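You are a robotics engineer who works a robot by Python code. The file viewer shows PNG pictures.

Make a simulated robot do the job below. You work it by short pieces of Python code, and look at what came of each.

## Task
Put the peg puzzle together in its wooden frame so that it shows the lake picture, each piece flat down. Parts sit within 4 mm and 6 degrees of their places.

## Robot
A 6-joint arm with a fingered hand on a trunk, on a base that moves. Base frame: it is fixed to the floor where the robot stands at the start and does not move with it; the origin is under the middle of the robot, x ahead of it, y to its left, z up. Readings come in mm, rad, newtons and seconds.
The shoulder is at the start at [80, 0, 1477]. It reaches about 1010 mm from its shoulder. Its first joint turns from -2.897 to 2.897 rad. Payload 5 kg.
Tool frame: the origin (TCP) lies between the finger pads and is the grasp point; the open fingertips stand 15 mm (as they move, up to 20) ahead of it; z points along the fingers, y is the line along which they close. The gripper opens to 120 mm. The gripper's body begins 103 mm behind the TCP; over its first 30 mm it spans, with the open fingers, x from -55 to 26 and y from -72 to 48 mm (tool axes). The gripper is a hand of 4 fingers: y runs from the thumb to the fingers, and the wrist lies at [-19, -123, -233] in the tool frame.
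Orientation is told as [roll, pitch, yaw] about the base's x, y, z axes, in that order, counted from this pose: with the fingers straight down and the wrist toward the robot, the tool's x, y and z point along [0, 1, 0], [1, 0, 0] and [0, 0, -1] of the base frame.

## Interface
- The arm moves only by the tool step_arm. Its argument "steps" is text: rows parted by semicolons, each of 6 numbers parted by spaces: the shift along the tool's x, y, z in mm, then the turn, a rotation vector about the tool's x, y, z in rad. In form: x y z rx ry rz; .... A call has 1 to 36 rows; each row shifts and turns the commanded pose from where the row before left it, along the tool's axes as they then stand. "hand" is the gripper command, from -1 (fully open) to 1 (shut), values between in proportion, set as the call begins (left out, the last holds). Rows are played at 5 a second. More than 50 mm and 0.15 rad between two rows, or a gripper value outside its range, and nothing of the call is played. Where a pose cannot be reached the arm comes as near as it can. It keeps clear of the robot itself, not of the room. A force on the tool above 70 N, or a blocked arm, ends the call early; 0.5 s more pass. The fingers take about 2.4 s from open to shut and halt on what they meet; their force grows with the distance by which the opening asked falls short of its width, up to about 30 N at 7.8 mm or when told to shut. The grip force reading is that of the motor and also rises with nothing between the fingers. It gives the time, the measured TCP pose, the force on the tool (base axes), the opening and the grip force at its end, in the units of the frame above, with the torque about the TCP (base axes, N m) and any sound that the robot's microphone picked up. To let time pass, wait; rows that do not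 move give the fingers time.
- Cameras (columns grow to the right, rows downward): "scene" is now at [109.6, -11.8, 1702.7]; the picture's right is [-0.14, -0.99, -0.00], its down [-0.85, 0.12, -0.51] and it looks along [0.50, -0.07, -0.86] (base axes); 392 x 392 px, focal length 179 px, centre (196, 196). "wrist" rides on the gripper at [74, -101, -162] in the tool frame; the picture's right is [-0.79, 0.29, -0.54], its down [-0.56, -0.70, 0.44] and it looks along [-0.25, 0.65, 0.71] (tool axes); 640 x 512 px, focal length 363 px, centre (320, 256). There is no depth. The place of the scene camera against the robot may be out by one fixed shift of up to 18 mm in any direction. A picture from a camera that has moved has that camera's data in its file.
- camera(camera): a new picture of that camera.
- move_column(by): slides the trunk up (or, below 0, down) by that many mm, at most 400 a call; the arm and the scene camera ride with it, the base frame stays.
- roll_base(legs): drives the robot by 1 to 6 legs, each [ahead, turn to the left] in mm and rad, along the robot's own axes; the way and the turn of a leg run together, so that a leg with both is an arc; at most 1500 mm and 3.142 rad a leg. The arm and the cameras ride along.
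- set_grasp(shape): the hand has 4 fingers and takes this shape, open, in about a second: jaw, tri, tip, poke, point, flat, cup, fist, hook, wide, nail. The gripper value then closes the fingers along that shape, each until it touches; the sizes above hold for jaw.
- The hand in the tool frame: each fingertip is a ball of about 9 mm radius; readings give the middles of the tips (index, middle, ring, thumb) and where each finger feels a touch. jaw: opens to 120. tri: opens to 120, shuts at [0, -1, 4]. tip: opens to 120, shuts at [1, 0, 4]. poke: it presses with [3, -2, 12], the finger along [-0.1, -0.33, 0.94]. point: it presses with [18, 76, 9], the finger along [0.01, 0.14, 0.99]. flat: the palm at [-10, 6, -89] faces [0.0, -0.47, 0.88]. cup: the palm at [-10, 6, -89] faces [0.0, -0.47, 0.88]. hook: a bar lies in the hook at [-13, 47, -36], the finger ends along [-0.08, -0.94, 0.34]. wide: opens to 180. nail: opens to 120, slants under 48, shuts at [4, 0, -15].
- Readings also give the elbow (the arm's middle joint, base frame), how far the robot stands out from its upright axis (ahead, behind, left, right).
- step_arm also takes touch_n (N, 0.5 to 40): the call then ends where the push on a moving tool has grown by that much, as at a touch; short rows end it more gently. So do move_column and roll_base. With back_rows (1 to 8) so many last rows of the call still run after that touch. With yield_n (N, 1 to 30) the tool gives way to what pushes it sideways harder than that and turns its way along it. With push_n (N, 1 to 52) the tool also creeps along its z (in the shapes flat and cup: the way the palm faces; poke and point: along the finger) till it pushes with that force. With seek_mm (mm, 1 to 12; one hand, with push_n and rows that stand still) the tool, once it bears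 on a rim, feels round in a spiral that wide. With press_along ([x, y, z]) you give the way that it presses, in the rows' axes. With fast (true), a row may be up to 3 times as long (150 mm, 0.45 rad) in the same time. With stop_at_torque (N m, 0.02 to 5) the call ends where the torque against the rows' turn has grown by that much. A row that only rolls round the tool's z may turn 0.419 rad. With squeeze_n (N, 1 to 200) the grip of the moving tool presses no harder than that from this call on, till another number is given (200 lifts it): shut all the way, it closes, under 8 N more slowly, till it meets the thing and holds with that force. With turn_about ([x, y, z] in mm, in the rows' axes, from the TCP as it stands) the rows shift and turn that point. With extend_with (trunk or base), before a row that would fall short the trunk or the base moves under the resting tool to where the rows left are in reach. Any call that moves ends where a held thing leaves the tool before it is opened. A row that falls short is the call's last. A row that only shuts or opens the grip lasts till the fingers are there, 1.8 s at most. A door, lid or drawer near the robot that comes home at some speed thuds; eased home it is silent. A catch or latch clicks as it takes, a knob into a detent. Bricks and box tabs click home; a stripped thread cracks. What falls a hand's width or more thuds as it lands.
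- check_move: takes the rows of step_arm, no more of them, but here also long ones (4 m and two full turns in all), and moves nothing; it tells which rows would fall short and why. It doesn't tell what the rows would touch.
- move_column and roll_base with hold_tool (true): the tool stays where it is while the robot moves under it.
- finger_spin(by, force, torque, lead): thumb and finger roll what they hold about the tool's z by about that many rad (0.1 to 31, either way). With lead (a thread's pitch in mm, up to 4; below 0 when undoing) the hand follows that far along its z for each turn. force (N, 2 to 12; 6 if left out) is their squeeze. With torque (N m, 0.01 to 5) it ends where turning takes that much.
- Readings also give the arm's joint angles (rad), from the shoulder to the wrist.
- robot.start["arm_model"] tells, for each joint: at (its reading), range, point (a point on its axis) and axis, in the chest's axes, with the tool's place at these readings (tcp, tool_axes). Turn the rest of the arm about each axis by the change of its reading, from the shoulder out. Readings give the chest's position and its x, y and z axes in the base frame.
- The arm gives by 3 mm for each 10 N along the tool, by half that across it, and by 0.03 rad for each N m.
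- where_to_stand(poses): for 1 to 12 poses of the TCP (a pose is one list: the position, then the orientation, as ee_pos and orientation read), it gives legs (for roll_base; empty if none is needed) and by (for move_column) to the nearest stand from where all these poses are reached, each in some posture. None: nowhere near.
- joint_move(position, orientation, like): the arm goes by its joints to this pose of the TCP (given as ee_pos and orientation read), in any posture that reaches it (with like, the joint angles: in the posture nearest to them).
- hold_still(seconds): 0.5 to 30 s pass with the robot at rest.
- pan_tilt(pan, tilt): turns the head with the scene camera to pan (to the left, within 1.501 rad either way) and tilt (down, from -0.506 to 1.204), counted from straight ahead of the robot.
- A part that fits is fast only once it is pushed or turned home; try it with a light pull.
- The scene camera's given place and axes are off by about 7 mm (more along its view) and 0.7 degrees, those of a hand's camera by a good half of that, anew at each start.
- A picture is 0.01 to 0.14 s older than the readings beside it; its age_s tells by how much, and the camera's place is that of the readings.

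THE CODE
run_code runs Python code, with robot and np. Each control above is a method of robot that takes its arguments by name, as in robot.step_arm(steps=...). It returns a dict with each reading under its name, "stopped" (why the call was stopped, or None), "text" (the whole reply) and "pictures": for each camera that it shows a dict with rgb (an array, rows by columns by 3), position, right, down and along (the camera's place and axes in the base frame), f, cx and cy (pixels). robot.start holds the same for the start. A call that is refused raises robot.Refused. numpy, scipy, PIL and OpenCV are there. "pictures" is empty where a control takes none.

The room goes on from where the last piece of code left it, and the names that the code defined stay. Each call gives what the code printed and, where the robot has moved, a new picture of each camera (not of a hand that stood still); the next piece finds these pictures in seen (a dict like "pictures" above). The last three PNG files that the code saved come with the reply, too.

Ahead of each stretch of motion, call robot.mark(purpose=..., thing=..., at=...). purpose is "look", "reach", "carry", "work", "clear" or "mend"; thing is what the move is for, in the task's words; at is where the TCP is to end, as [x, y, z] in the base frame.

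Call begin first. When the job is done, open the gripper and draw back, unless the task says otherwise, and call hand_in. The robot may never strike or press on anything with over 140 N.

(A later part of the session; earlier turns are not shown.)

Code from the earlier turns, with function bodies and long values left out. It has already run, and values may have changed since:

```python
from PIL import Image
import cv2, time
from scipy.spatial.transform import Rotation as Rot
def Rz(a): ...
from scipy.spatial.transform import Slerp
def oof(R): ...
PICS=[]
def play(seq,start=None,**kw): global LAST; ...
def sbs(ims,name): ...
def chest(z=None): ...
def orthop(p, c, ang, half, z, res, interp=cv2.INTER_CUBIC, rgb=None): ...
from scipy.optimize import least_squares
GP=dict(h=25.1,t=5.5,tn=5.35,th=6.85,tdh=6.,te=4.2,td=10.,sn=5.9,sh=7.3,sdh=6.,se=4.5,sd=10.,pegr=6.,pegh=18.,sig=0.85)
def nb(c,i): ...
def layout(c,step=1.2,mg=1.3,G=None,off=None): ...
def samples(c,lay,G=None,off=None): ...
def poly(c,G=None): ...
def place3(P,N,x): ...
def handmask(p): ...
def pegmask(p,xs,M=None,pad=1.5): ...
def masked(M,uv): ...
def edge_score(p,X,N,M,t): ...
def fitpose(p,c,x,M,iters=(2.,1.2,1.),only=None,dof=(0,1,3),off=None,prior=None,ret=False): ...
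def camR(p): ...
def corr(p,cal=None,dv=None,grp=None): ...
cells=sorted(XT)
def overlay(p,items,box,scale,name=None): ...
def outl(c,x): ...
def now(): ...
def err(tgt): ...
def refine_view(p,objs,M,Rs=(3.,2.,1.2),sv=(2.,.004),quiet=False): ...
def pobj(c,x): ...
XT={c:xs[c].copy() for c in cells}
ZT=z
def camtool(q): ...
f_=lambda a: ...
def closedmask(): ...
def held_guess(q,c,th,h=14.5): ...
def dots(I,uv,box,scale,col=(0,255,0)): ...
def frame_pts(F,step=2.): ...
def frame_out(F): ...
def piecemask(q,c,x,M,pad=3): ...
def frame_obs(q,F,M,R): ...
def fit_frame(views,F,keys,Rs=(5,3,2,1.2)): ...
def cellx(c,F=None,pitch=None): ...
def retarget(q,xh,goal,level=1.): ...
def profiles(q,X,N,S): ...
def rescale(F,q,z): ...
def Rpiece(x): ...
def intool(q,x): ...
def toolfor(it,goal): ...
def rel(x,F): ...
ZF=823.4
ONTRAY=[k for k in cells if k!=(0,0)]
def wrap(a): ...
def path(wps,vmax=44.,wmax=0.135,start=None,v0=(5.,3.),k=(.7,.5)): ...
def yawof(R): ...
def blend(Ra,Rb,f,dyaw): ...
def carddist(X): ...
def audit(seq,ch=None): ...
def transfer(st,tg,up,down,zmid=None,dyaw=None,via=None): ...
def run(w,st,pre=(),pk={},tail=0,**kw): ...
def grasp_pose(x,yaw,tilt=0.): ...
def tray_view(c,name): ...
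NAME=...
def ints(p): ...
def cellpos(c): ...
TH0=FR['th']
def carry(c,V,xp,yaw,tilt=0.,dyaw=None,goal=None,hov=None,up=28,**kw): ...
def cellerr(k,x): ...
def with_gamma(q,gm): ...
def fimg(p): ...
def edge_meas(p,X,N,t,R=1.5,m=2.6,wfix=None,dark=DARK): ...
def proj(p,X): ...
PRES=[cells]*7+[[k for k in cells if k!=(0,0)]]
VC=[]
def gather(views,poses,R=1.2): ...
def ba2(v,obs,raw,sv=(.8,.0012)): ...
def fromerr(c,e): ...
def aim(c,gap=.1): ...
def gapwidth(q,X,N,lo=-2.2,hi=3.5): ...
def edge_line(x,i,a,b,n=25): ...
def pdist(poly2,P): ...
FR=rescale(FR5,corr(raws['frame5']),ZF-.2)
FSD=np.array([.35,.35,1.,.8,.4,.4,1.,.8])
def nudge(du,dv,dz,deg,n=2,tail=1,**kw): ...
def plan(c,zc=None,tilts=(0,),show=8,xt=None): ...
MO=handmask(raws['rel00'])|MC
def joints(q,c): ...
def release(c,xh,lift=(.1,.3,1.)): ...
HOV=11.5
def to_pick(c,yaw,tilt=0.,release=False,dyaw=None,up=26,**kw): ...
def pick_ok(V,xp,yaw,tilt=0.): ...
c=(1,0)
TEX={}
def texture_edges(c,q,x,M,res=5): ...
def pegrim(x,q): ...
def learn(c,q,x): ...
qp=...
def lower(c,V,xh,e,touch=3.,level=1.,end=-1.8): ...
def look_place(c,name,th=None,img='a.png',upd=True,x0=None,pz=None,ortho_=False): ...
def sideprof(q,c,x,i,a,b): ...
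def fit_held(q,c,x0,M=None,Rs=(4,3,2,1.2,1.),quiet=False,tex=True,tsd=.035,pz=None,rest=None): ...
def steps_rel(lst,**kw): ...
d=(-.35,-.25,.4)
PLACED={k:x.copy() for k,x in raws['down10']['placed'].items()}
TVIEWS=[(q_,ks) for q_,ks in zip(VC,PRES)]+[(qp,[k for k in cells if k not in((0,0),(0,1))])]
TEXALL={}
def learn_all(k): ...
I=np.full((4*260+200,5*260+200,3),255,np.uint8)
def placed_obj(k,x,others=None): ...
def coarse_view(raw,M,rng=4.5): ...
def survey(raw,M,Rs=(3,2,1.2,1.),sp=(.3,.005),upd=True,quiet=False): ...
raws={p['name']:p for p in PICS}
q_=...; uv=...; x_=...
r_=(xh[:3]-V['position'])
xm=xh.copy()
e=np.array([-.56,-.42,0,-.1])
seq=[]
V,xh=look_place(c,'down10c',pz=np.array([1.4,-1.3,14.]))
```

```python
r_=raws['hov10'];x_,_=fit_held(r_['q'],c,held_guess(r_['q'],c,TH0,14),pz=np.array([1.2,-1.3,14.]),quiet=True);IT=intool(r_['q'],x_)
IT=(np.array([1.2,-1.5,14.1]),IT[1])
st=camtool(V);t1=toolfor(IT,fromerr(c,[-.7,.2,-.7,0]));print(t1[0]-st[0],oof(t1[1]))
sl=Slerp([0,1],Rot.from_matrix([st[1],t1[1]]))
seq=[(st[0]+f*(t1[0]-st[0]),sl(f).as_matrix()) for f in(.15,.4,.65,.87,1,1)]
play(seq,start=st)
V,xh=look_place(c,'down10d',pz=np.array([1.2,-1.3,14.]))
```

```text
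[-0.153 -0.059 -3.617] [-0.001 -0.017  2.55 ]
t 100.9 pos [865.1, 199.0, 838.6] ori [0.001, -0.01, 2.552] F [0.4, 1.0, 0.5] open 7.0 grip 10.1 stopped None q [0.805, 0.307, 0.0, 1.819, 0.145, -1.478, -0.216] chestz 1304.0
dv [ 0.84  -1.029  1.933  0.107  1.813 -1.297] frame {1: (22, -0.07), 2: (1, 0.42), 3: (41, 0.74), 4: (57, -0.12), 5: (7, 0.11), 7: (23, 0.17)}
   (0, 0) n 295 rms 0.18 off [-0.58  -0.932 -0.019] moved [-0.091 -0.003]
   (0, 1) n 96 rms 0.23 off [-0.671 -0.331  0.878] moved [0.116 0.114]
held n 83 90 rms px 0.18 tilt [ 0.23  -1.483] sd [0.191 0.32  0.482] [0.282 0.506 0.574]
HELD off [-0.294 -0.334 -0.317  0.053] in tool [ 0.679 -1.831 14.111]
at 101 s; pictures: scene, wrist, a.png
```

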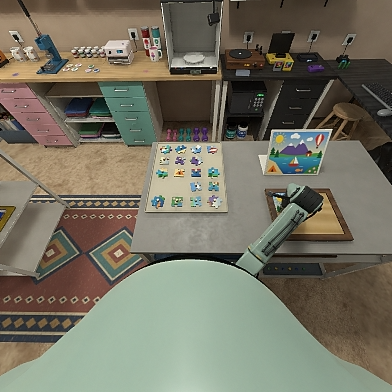

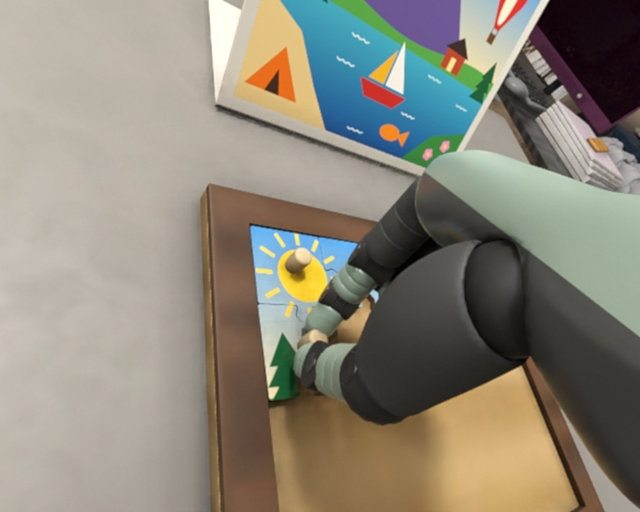

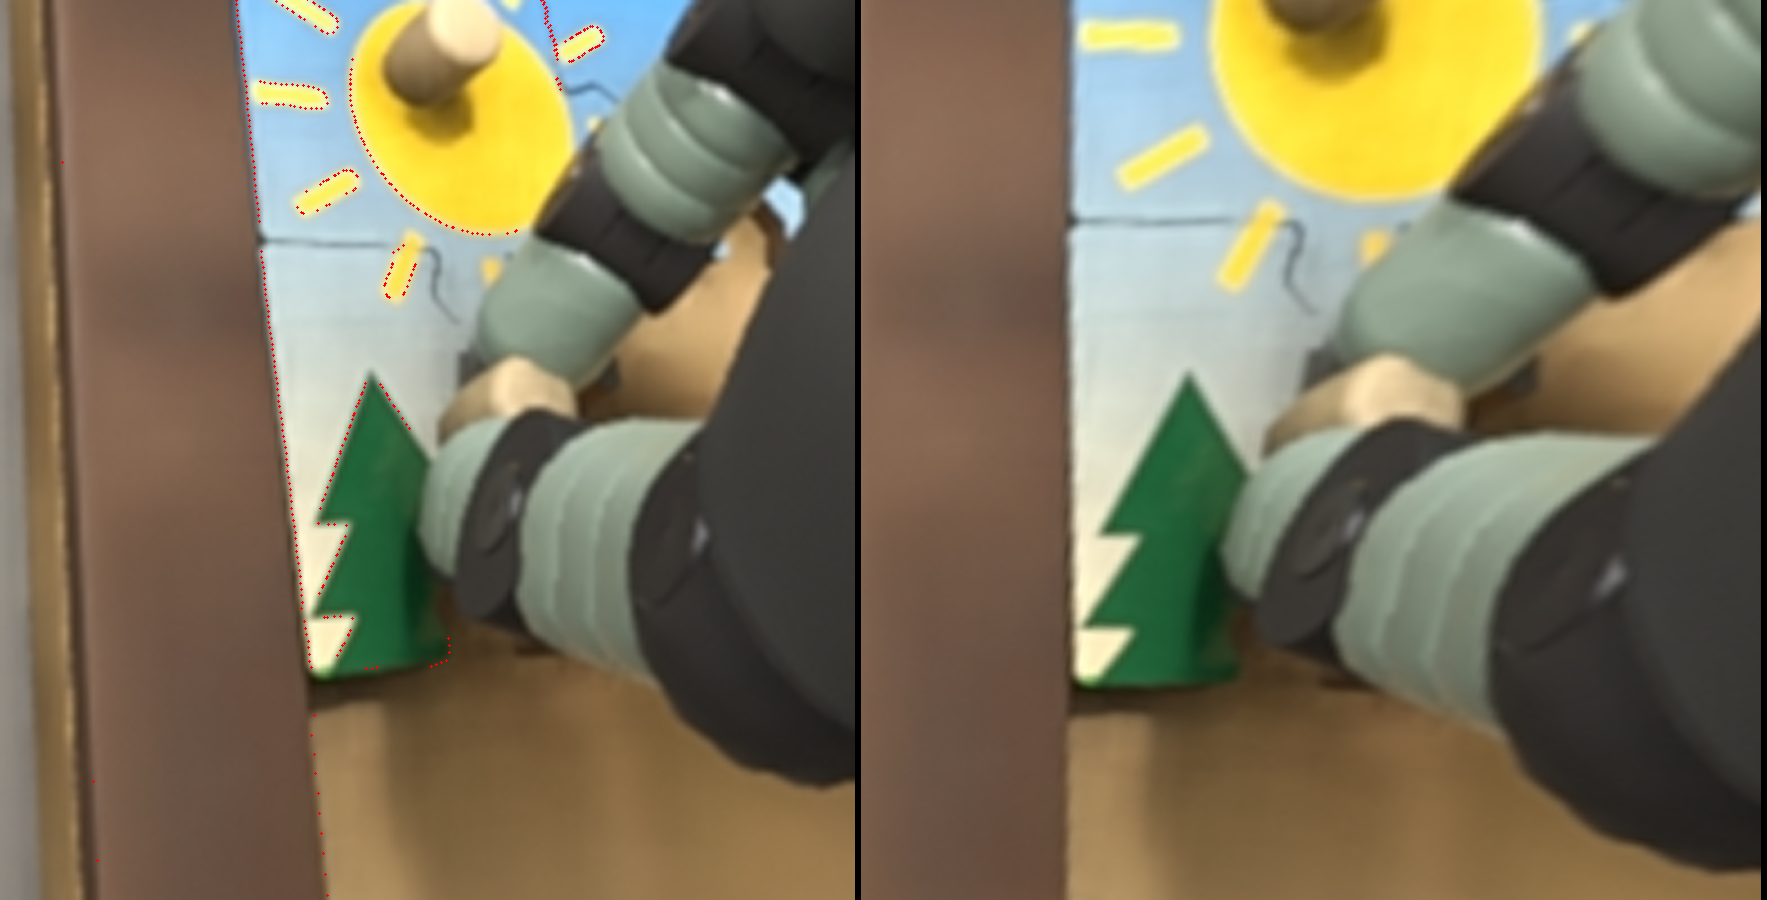

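```python
robot.mark(purpose="work",thing=NAME[c],at=ints(now()[0]))
steps_rel([(0,.8,0,0),(0,1.5,0,0),(0,1.5,0,0),(0,1.,0,0)])
V,xh=look_place(c,'down10e',pz=np.array([1.,-1.5,14.]),img=None)
V=release(c,xh)
```

```text
t 101.8 pos [862.8, 200.9, 837.5] ori [0.001, -0.008, 2.552] F [1.3, 0.5, -0.2] open 7.0 grip 10.2 stopped None q [0.805, 0.309, 0.0, 1.813, 0.145, -1.477, -0.215] chestz 1304.0
dv [-1.006  0.175  1.088  0.608  1.801 -0.977] frame {1: (21, -0.02), 3: (42, 0.71), 4: (57, -0.25), 5: (1, 0.04), 7: (23, 0.15)}
   (0, 0) n 296 rms 0.19 off [-0.54  -0.452  0.042] moved [-0.479  0.059]
   (0, 1) n 91 rms 0.21 off [-0.628 -0.451  0.959] moved [0.122 0.039]
held n 85 90 rms px 0.19 tilt [-0.197 -1.392] sd [0.193 0.334 0.505] [0.27  0.498 0.541]
HELD off [-0.213  0.545 -0.622  0.092] in tool [ 0.74  -1.949 14.183]
t 103.8 pos [864.0, 200.5, 837.7] ori [0.001, -0.008, 2.552] F [0.0, 0.6, 0.1] open 28.0 grip 0.2 stopped None q [0.805, 0.311, 0.0, 1.815, 0.145, -1.478, -0.215] chestz 1304.0
dv [-0.285  0.221  0.208 -1.14   0.95  -0.563] frame {1: (21, 0.11), 3: (41, 0.58), 4: (57, -0.16), 5: (3, -0.01), 7: (23, 0.26)}
   (0, 0) n 304 rms 0.20 off [-0.547 -0.125  0.065] moved [-0.327  0.005]
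   (0, 1) n 91 rms 0.23 off [-0.563 -0.404  1.037] moved [-0.045  0.067]
   (1, 0) n 163 rms 0.19 off [-0.878  0.318 -0.131] moved [ 0.057 -0.259]
joints (1, 0) up[0.05, None] left[0.43, 0.8]
at 104 s; pictures: scene, wrist, a.png
```

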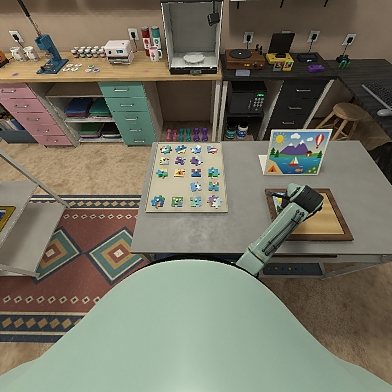

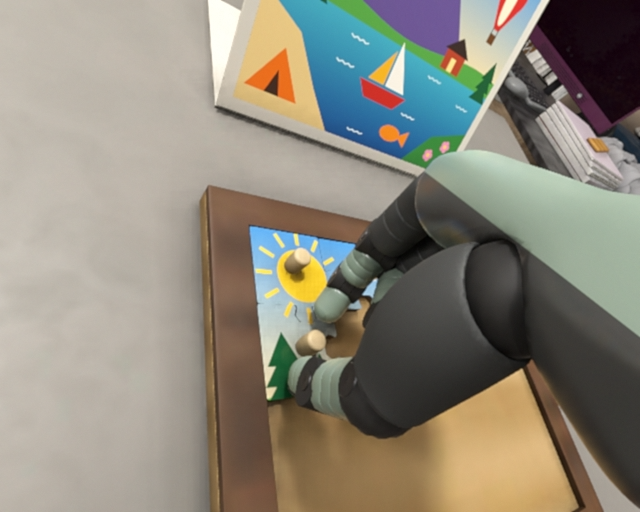

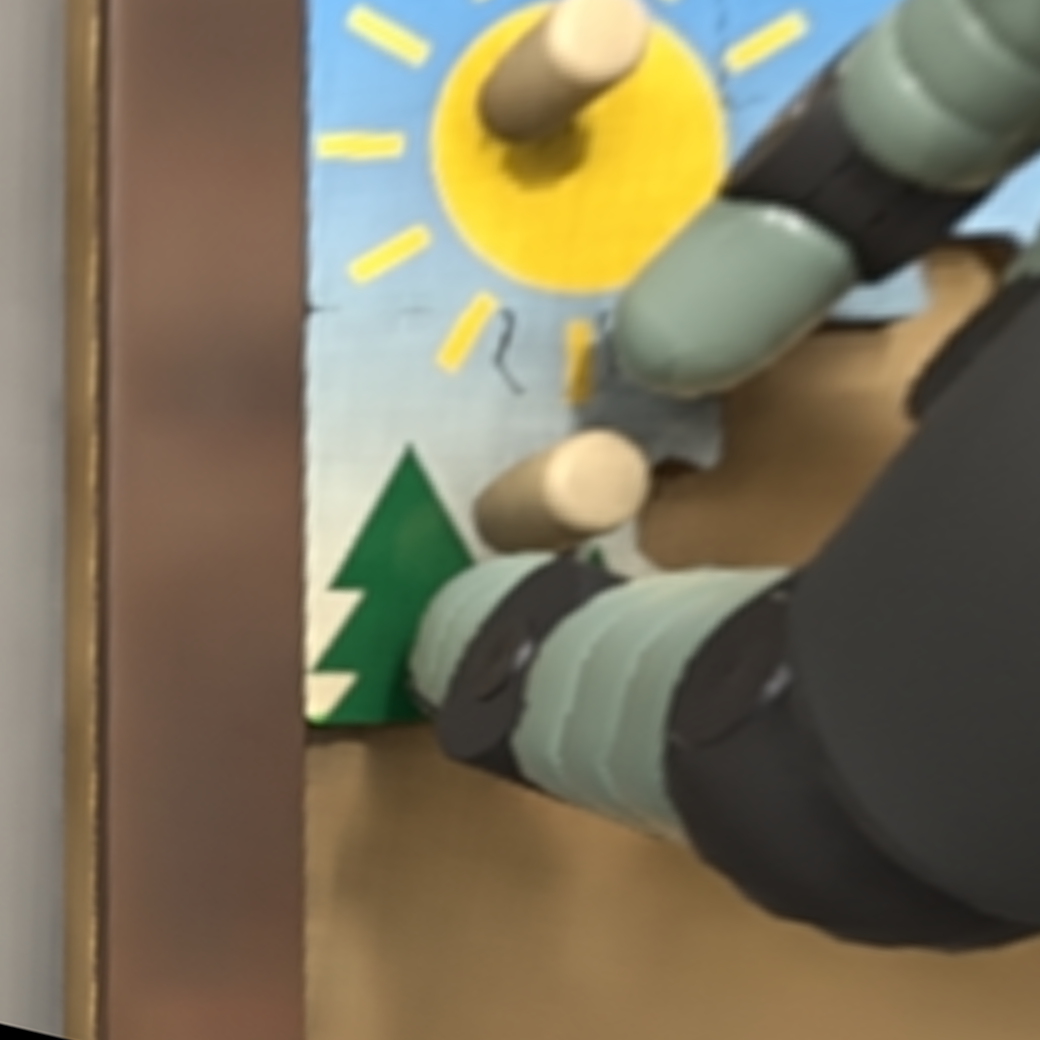

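```python
def learn(c,q,x):
    P,N=texture_edges(c,q,x,pegmask(q,[x],MO.copy()));Ps,Ns=TEXALL[c]
    if len(P) and len(Ps): new=np.linalg.norm(Ps[:,None]-P[None],axis=2).min(1)>1.2;Ps,Ns=Ps[new],Ns[new]
    TEXALL[c]=TEX[c]=(np.r_[P,Ps],np.r_[N,Ns]);print('texture points',len(P),len(Ps))
PZ=np.array([1.1,-1.3,13.6]);PSD=np.array([.8,.6,.7]);TWIST=np.radians(3.7)
def transfer(st,tg,up,down,zmid=None,dyaw=None,via=None):
    """rise by up, cross, come straight down by down"""
    dy=wrap(yawof(tg[1])-yawof(st[1])) if dyaw is None else dyaw+wrap(yawof(tg[1])-yawof(st[1])-dyaw)
    a=st[0]+[0,0,up];b=tg[0]+[0,0,down];zm=zmid or max(a[2],b[2])+14
    w=[(a,blend(st[1],tg[1],0,dy))] if up>0 else []
    far=min(a[0],b[0])<740 and abs(a[1]-b[1])>200
    mid=(a+b)/2
    if via is not None: mid[:2]=via
    elif far:
        yv=np.clip(30.,min(a[1],b[1])+.4*abs(a[1]-b[1]),min(a[1],b[1])+.6*abs(a[1]-b[1]));lo,hi=(a,b) if a[1]<b[1] else (b,a)
        xv=np.interp(yv,[lo[1],hi[1]],[lo[0],hi[0]]);mid[:2]=max(xv,min(hi[0]-20,xv+70)),yv
    mid[2]=zm;l1=np.linalg.norm(mid-a);l2=np.linalg.norm(b-mid)
    w+=[(mid,blend(st[1],tg[1],l1/(l1+l2),dy)),(b,tg[1])]
    if down>0: w.append(tg)
    return w
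def dry(c,yaw,dyaw=None,tilt=0.,zc=None,dy0=None,st=None,**kw):
    g=grasp_pose(XT[c],yaw,tilt);st=st or now();ch=chest(zc)
    audit(path(transfer(st,g,26,28,dyaw=dy0),start=st),ch)
    gx=cellx(c);gx[2]=ZF+HOV;tg=toolfor((g[1].T@(XT[c][:3]-g[0]),g[1].T@Rz(XT[c][3]+TWIST)),gx)
    audit(path(transfer(g,tg,28,18,dyaw=dyaw,**kw),start=g,wmax=.146),ch);print('place yaw',np.degrees(yawof(tg[1])))
def carry(c,V,xp,yaw,tilt=0.,dyaw=None,goal=None,hov=None,up=28,**kw):
    learn(c,V,xp);st=camtool(V);g=grasp_pose(xp,yaw,tilt)
    it=(g[1].T@(xp[:3]-g[0])-[0,0,.7],g[1].T@Rz(xp[3]+TWIST))
    gx=(cellx(c) if goal is None else np.array(goal));gx[2]=ZF+(hov or HOV);tg=toolfor(it,gx)
    robot.mark(purpose="carry",thing=NAME[c],at=ints(tg[0]-[0,0,HOV]))
    run(transfer(g,tg,up,18,dyaw=dyaw,**kw),st,pre=[g]*4,pk=dict(wmax=.146),hand=1,squeeze_n=10)
    if c in ONTRAY: ONTRAY.remove(c)
    return it
for y in(258,262,266): dry((2,0),np.radians(y),dyaw=np.radians(-193))
```

```text
rows 24 margin 0.11 q5 1.77 D 704 elbow z 911 card 150 max dq 0.18
rows 30 margin 0.01 q5 1.93 D 702 elbow z 901 card 193 max dq 0.15
place yaw 65.65436858485015
rows 24 margin 0.12 q5 1.78 D 712 elbow z 912 card 150 max dq 0.18
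rows 30 margin 0.00 q5 1.90 D 710 elbow z 900 card 196 max dq 0.15
place yaw 69.65436858485015
rows 24 margin 0.13 q5 1.79 D 720 elbow z 913 card 150 max dq 0.19
rows 30 margin 0.00 q5 1.87 D 718 elbow z 900 card 196 max dq 0.16
place yaw 73.65436858485016
at 104 s; pictures: none, as the robot has not moved
```

```python
c=(2,0);YAW=np.radians(262.)
V,xp=to_pick(c,YAW,up=25)
assert pick_ok(V,xp,YAW)
it0=carry(c,V,xp,YAW,dyaw=np.radians(-193))
V,xh=look_place(c,'hov20');print(aim(c,gap=0))
```

```text
rows 24 margin 0.12 q5 1.78 D 712 elbow z 912 card 150 max dq 0.18
t 109.6 pos [627.6, -365.0, 830.5] ori [-0.004, 0.0, -1.712] F [-1.2, 0.2, 0.4] open 28.0 grip 0.0 stopped None q [-0.091, 0.833, 0.0, 0.864, 0.618, -1.55, -1.339] chestz 1303.9
err [ 0.249  0.103  0.909 -0.156  3.195 -2.134] lean [0.0005, 0.0115]
view fit n 340 rms px 0.32 dv [-0.479 -1.454  0.11   0.442  0.513 -0.161]
piece vs map [ 0.345 -0.292] peg in tool [-0.021 -1.8   15.593]
grasp correction [-0.867  0.81  -1.295]
texture points 89 143
rows 34 margin 0.00 q5 1.90 D 712 elbow z 900 card 196 max dq 0.15
t 116.9 pos [915.2, 199.7, 847.6] ori [-0.001, -0.003, 1.221] F [0.2, -0.1, 0.3] open 9.4 grip 10.2 stopped None q [0.574, 0.363, 0.0, 1.765, -0.665, -1.859, 1.031] chestz 1304.0
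err [-2.524  1.275  1.373  1.377 -2.099  5.755] lean [0.0005, 0.0117]
dv [-0.287  0.122  1.36   0.415 -0.932  1.255] frame {0: (78, 0.25), 1: (26, 0.07), 2: (41, 0.33), 3: (105, 0.47), 4: (93, 0.21), 5: (23, -0.69), 6: (43, -0.07), 7: (102, 0.41)}
   (0, 0) n 358 rms 0.27 off [-0.635 -0.086  0.02 ] moved [-0.042 -0.087]
   (0, 1) n 292 rms 0.22 off [-0.629 -0.416  0.404] moved [ 0.01  -0.067]
   (1, 0) n 291 rms 0.25 off [-0.946  0.301  0.009] moved [ 0.015 -0.068]
held n 147 165 rms px 0.24 tilt [-2.573  0.454] sd [0.158 0.143 0.343] [0.112 0.24  0.284]
HELD off [ 3.222  2.409 11.286 -4.034] in tool [ 1.33   0.147 13.901]
neighbours want [[-0.94, 0.3, 0.0]]
[-0.942  0.3    0.     0.003]
at 117 s; pictures: scene, wrist, a.png
```

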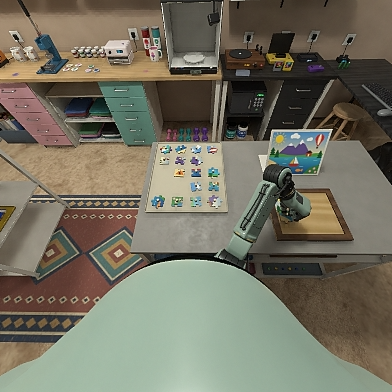

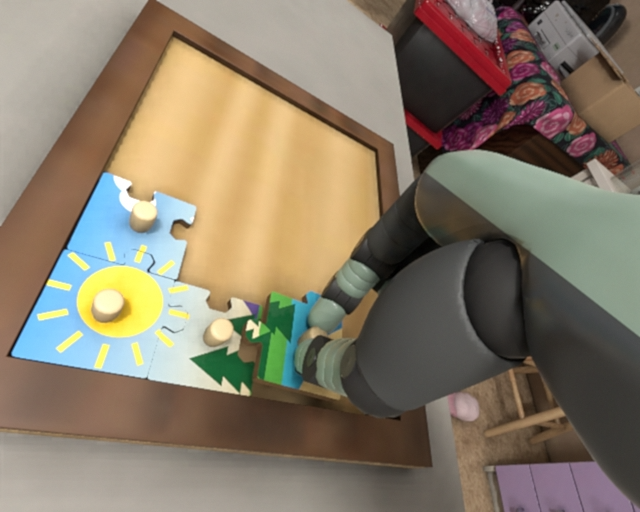

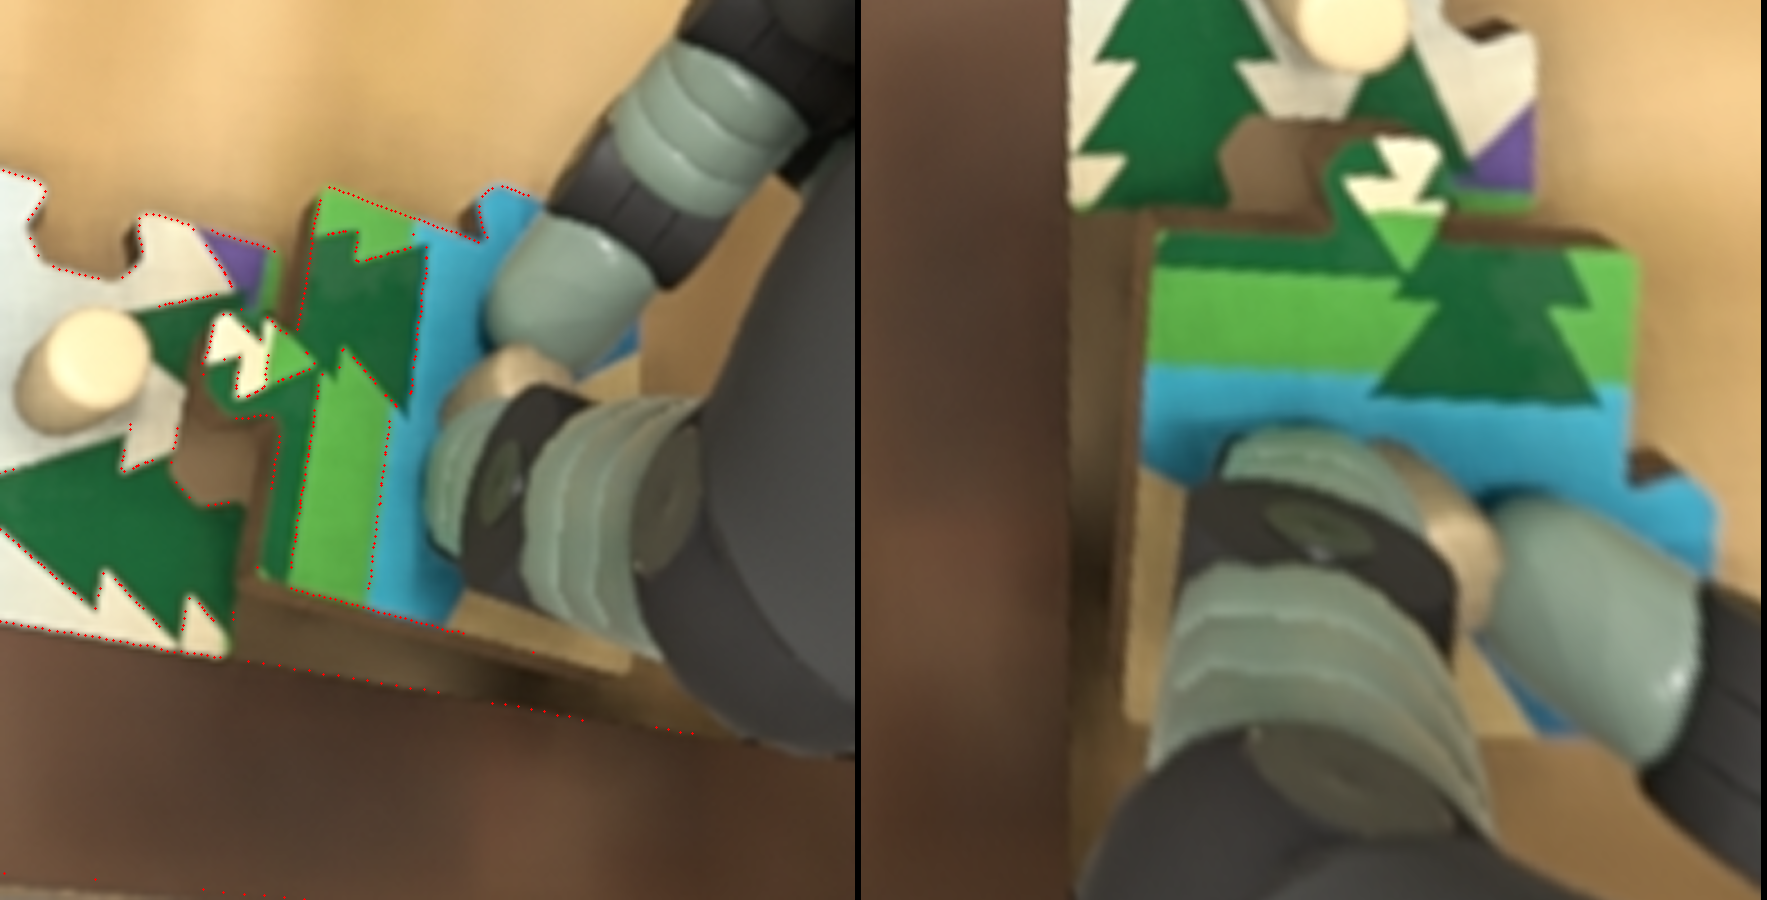

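```python
o_=np.array([FR['x'],FR['y'],0])+Rz(FR['th'])@[.07,-.25,0];FR.update(x=o_[0],y=o_[1],W=261.05,H=209.,rw=24.7);MARG=.5;FSD=np.array([.25,.25,.35,.35,.4,.6,.6,.5])
GAP=.25
def clear_of(c,x):
    """least gap of a flat piece at x to each wall and placed neighbour (the fitted outline is about 0.15 fat)"""
    P=samples(c,layout(c,1.,.05))[0];X=place3(P,None,x[:4])[0][:,:2];o={'wall':(-pdist(frame_out(FR)[0][:,:2],X)).min()+.15}
    for k in PLACED:
        if k!=c and max(abs(k[0]-c[0]),abs(k[1]-c[1]))==1: o[k]=pdist(OUTC(k,PLACED[k]),X).min()
    return o
GC=dict(GP,h=25.75,tn=5.15,th=6.95,tdh=6.55,te=4.25,td=10.4,sn=5.67,sh=7.52,sdh=6.65,se=4.5,sd=10.4)
def OUTC(k,x): return place3(poly(k,GC),None,x[:4])[0][:,:2]
def gaps(c,x):
    P=samples(c,layout(c,2.,.02,G=GC),G=GC)[0];X=place3(P,None,x[:4])[0][:,:2];o={'wall':(-pdist(frame_out(FR)[0][:,:2],X)).min()}
    for k in PLACED:
        if k!=c and max(abs(k[0]-c[0]),abs(k[1]-c[1]))==1: o[k]=pdist(OUTC(k,PLACED[k]),X).min()
    return o
from scipy.optimize import minimize
def aim(c,pull=.12,toward=(0,0)):
    def f(a):
        g=np.array(list(gaps(c,fromerr(c,[a[0],a[1],0,a[2]])).values()))
        return np.log(np.exp(-np.minimum(g,2)/.07).sum())*.07+pull*((a[0]-toward[0])**2+(a[1]-toward[1])**2+(a[2]*.45)**2)
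    E=[cellerr(k,PLACED[k])[:2] for k in(nb(c,i) for i in range(4)) if k in PLACED]
    a=minimize(f,np.r_[np.mean(E,0),0],method='Nelder-Mead',options=dict(xatol=.01,fatol=.002,initial_simplex=np.r_[np.mean(E,0),0]+np.r_[np.zeros((1,3)),np.eye(3)*.3])).x
    e=np.array([a[0],a[1],0,a[2]]);print('aim',e,{k:round(float(g),2) for k,g in gaps(c,fromerr(c,e)).items() if g<3});return e
def approach(c,V,xh,e,h=7.8,level=1.):
    ee=np.array(e,float);ee[2]=h;st=camtool(V);play(path([retarget(V,xh,fromerr(c,ee),level)],start=st,v0=(3.,1.2),k=(.8,.8)),start=st)
print({k:cellerr(k,x)[[0,1,3]] for k,x in PLACED.items()})
robot.mark(purpose="carry",thing=NAME[c],at=ints(cellpos(c)))
e=aim(c);approach(c,V,xh,e)
V,xh=look_place(c,'low20');e=aim(c)
```

```text
{(0, 0): array([-0.405, -0.136,  0.02 ]), (0, 1): array([-0.399, -0.466,  0.404]), (1, 0): array([-0.716,  0.251,  0.009])}
aim [-0.24   0.287  0.     0.598] {'wall': 0.24, (1, 0): 0.22}
t 118.7 pos [917.3, 195.2, 844.6] ori [0.006, -0.049, 1.297] F [-0.6, -0.1, 0.1] open 9.4 grip 9.9 stopped None q [0.557, 0.314, 0.0, 1.812, -0.682, -1.796, 0.988] chestz 1304.0
dv [-0.204 -0.294 -1.35   1.749 -0.748 -0.302] frame {0: (71, 0.04), 1: (1, 0.02), 2: (34, 0.03), 3: (105, 0.08), 4: (103, 0.12), 6: (34, -0.16), 7: (105, 0.53)}
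   (0, 0) n 362 rms 0.27 off [-0.412 -0.176 -0.   ] moved [ 0.04  -0.008]
   (0, 1) n 286 rms 0.21 off [-0.438 -0.492  0.396] moved [ 0.024 -0.04 ]
   (1, 0) n 278 rms 0.19 off [-0.742  0.224  0.031] moved [ 0.026 -0.027]
held n 162 165 rms px 0.24 tilt [ 0.053 -0.135] sd [0.153 0.172 0.349] [0.113 0.242 0.28 ]
HELD off [-0.452  0.143  7.716  0.32 ] in tool [ 1.301  0.249 13.99 ]
aim [-0.248  0.276  0.     0.595] {'wall': 0.24, (1, 0): 0.22}
at 119 s; pictures: scene, wrist, a.png
```

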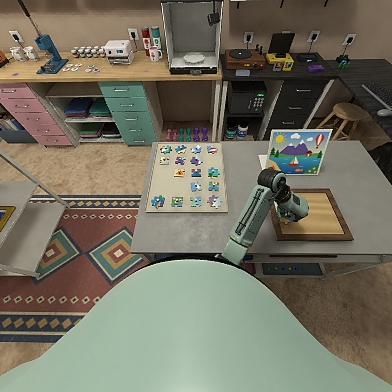

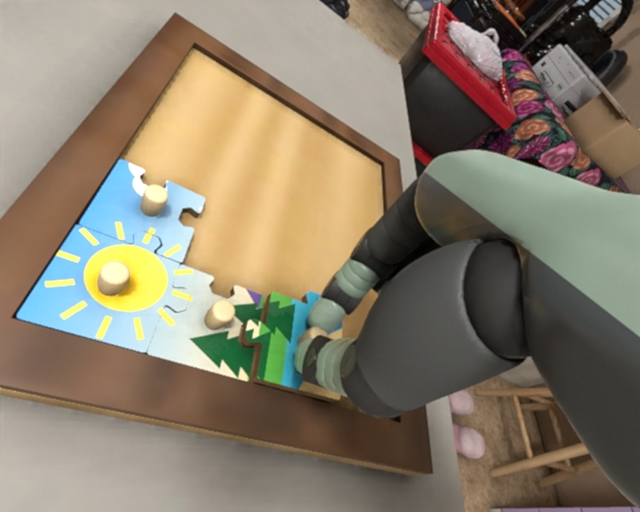

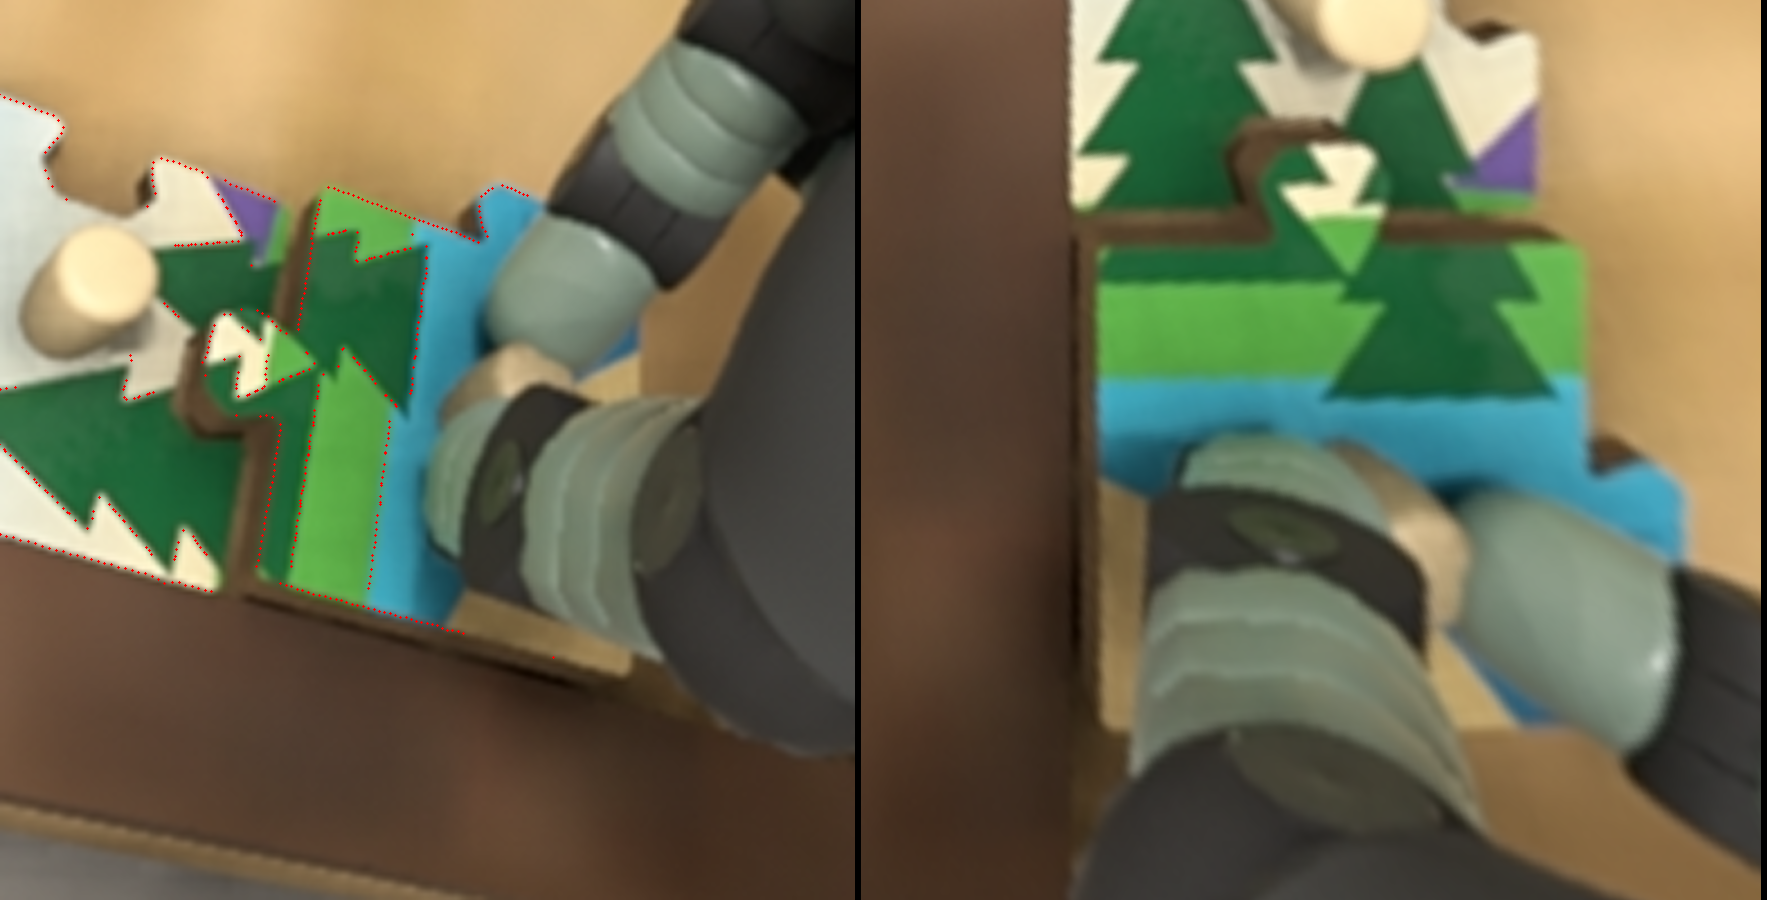

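```python
e=np.array([-.36,.15,0,.3]);lower(c,V,xh,e,level=0)
V,xh=look_place(c,'down20')
```

```text
t 121.0 pos [917.6, 195.2, 837.8] ori [0.006, -0.049, 1.297] F [-1.3, 0.6, 1.1] open 9.4 grip 10.4 stopped stopped in row 8: the force on the tool changed by as much as was asked; the commanded pose now lies on the row's line, as far along as the tool got q [0.559, 0.305, 0.0, 1.799, -0.679, -1.778, 1.0] chestz 1304.0
of 8 rows
dv [-0.279 -0.078  0.817  0.683 -1.521 -0.006] frame {0: (70, 0.04), 1: (1, -0.01), 2: (33, 0.08), 3: (105, 0.23), 4: (102, 0.12), 6: (34, -0.2), 7: (105, 0.37)}
   (0, 0) n 388 rms 0.28 off [-0.487 -0.142 -0.019] moved [-0.037 -0.074]
   (0, 1) n 287 rms 0.21 off [-0.492 -0.485  0.394] moved [-0.009 -0.053]
   (1, 0) n 291 rms 0.20 off [-0.526 -0.01   0.486] moved [0.242 0.206]
held n 95 165 rms px 0.19 tilt [-0.563 -0.577] sd [0.161 0.175 0.36 ] [0.114 0.246 0.3  ]
HELD off [-0.074 -0.328  0.743  0.131] in tool [ 1.396  0.154 13.531]
at 121 s; pictures: scene, wrist, a.png
```

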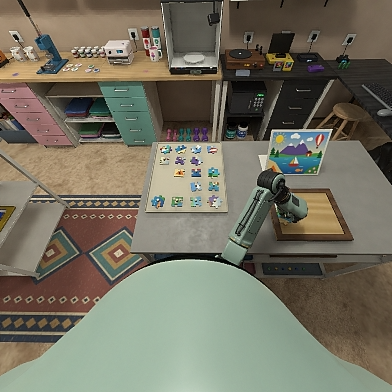

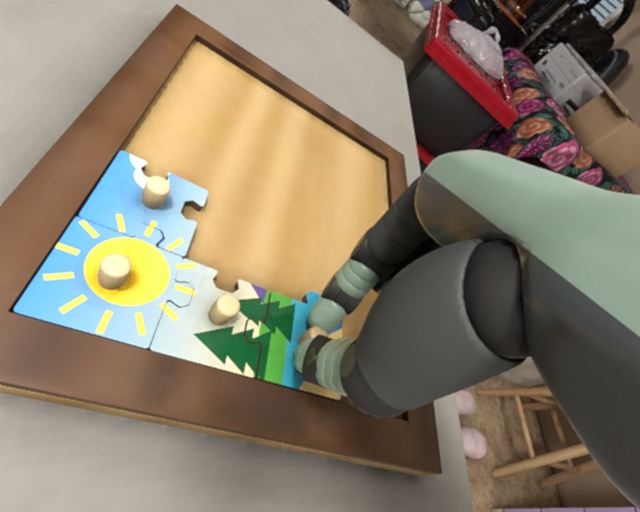

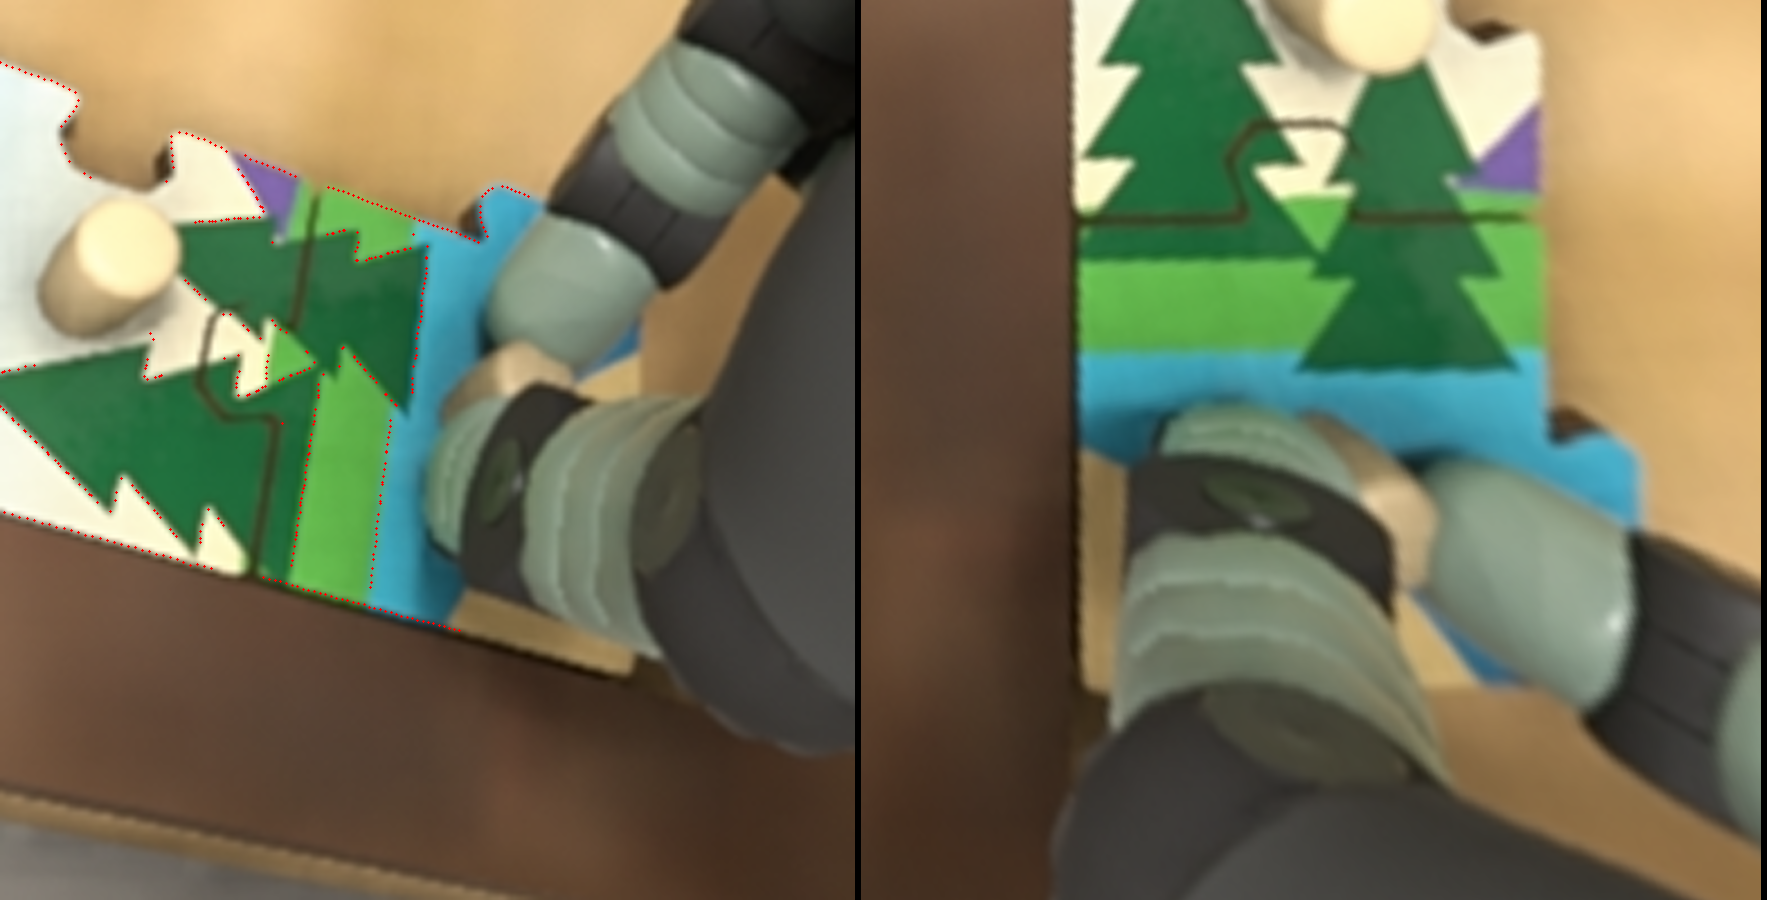

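```python
def setdown(c,q,xh):
    x=np.array(xh[:4]);print('set',c,cellerr(c,x));x[2]=ZF;PLACED[c]=x
setdown(c,V,xh)
c=(3,0);YAW=np.radians(102.)
dry(c,YAW)
V,xp=to_pick(c,YAW,release=True)
assert pick_ok(V,xp,YAW)
it0=carry(c,V,xp,YAW)
V,xh=look_place(c,'hov30');e=aim(c)
```

```text
set (2, 0) [-0.074 -0.328  0.743  0.131]
rows 20 margin -0.09 q5 2.09 D 689 elbow z 918 card 195 max dq 0.16
rows 20 margin -0.02 q5 2.02 D 687 elbow z 904 card 236 max dq 0.20
place yaw 102.59093257562294
rows 24 margin -0.09 q5 2.09 D 689 elbow z 918 card 191 max dq 0.16
Traceback (most recent call last):
  File "code75", line 7, in <module>
    V,xp=to_pick(c,YAW,release=True)
         ~~~~~~~^^^^^^^^^^^^^^^^^^^^
  File "code61", line 6, in to_pick
    run(transfer(st,tg,up,28,dyaw=dyaw,**kw),st,pre=pre,hand=OPEN)
    ~~~^^^^^^^^^^^^^^^^^^^^^^^^^^^^^^^^^^^^^^^^^^^^^^^^^^^^^^^^^^^
  File "code49", line 49, in run
    c=robot.check_move(steps=rtxt(rows_from(*st,seq)))['text'];assert c.startswith('every'),c
                                                                      ~~~~~~~~~~~~^^^^^^^^^
AssertionError: would fall short: row 11, 12, 13, 14 (row 11: joint 5 at its end (1 is at the shoulder); short by 18.0 mm and 0.017 rad; another posture of the arm reaches the last pose; with extend_with the robot looks for a place from which the rows are in reach)
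fingertips at the last pose, as now bent (base frame): [[628.0, -263.0, 827.0], [644.0, -275.0, 900.0], [666.0, -272.0, 909.0], [634.0, -287.0, 828.0]]
at 121 s; pictures: scene, wrist
```

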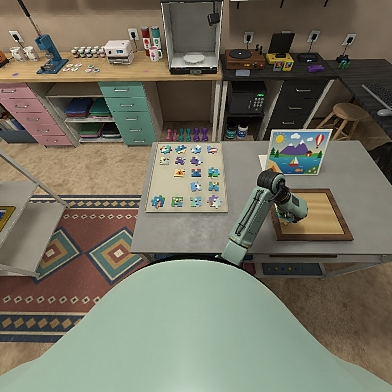

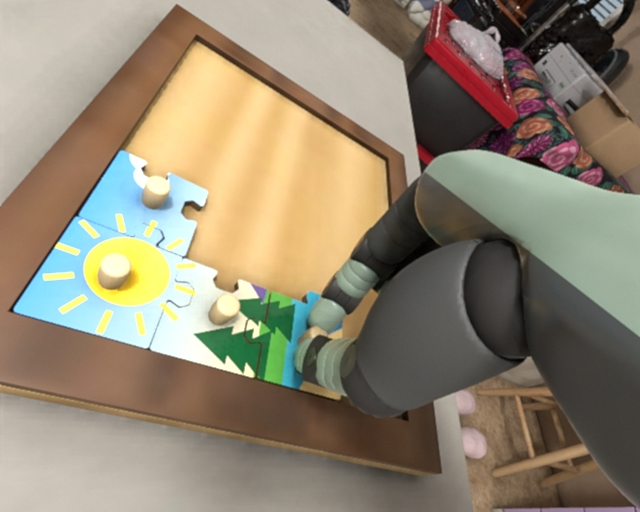

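```python
for y in(115,122): dry(c,np.radians(y))
YAW=np.radians(122.)
V,xp=to_pick(c,YAW,release=True)
assert pick_ok(V,xp,YAW)
it0=carry(c,V,xp,YAW)
V,xh=look_place(c,'hov30');e=aim(c)
```

```text
rows 20 margin -0.04 q5 2.04 D 664 elbow z 915 card 195 max dq 0.14
rows 20 margin 0.01 q5 1.92 D 661 elbow z 901 card 240 max dq 0.18
place yaw 115.59093257562294
rows 20 margin -0.01 q5 2.01 D 651 elbow z 914 card 195 max dq 0.13
rows 20 margin -0.00 q5 1.87 D 648 elbow z 900 card 238 max dq 0.17
place yaw 122.59093257562292
rows 24 margin -0.01 q5 2.01 D 651 elbow z 914 card 191 max dq 0.13
t 126.9 pos [631.5, -273.3, 830.4] ori [0.004, 0.001, 2.134] F [-0.4, -0.4, 0.4] open 26.0 grip 0.0 stopped None q [-0.309, 0.618, 0.0, 1.264, -0.625, -1.653, 1.157] chestz 1304.0
err [ 0.051  0.781  1.975 -3.456  1.185  3.425] lean [0.0006, 0.0115]
view fit n 1252 rms px 0.3 dv [-0.698  0.683 -0.523  1.213 -0.187 -0.005]
piece vs map [-0.033  0.166] peg in tool [ 0.798 -0.719 16.024]
grasp correction [-0.144  0.328 -1.72 ]
texture points 40 102
rows 24 margin -0.00 q5 1.87 D 651 elbow z 900 card 237 max dq 0.17
t 132.7 pos [970.6, 196.0, 848.8] ori [0.002, -0.002, 2.136] F [0.0, 0.1, 0.2] open 8.9 grip 10.5 stopped None q [0.867, 0.141, 0.0, 2.093, -0.07, -1.578, 0.079] chestz 1304.0
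err [ 1.051 -1.639  0.527  3.019  1.204 -0.938] lean [0.0006, 0.0117]
dv [ 0.129 -0.449  0.538 -1.296  1.471 -0.36 ] frame {0: (76, 0.19), 1: (16, 0.04), 3: (45, 1.11), 4: (130, -0.3), 6: (17, -0.15), 7: (43, 0.12)}
   (0, 0) n 378 rms 0.26 off [-0.528 -0.135  0.016] moved [-0.009 -0.041]
   (0, 1) n 262 rms 0.26 off [-0.608 -0.576  0.621] moved [ 0.087 -0.12 ]
   (1, 0) n 352 rms 0.28 off [-0.515  0.149  0.463] moved [-0.158  0.017]
   (2, 0) n 391 rms 0.20 off [0.353 0.108 0.184] moved [-0.42   0.443]
held n 168 54 rms px 0.22 tilt [-1.402 -1.438] sd [0.037 0.174 0.285] [0.162 0.255 0.331]
HELD off [-0.263 -0.858 11.219 -3.95 ] in tool [ 0.738 -0.475 14.386]
aim [ 0.435  0.138  0.    -0.015] {'wall': 0.88, (2, 0): 0.38}
at 133 s; pictures: scene, wrist, a.png
```

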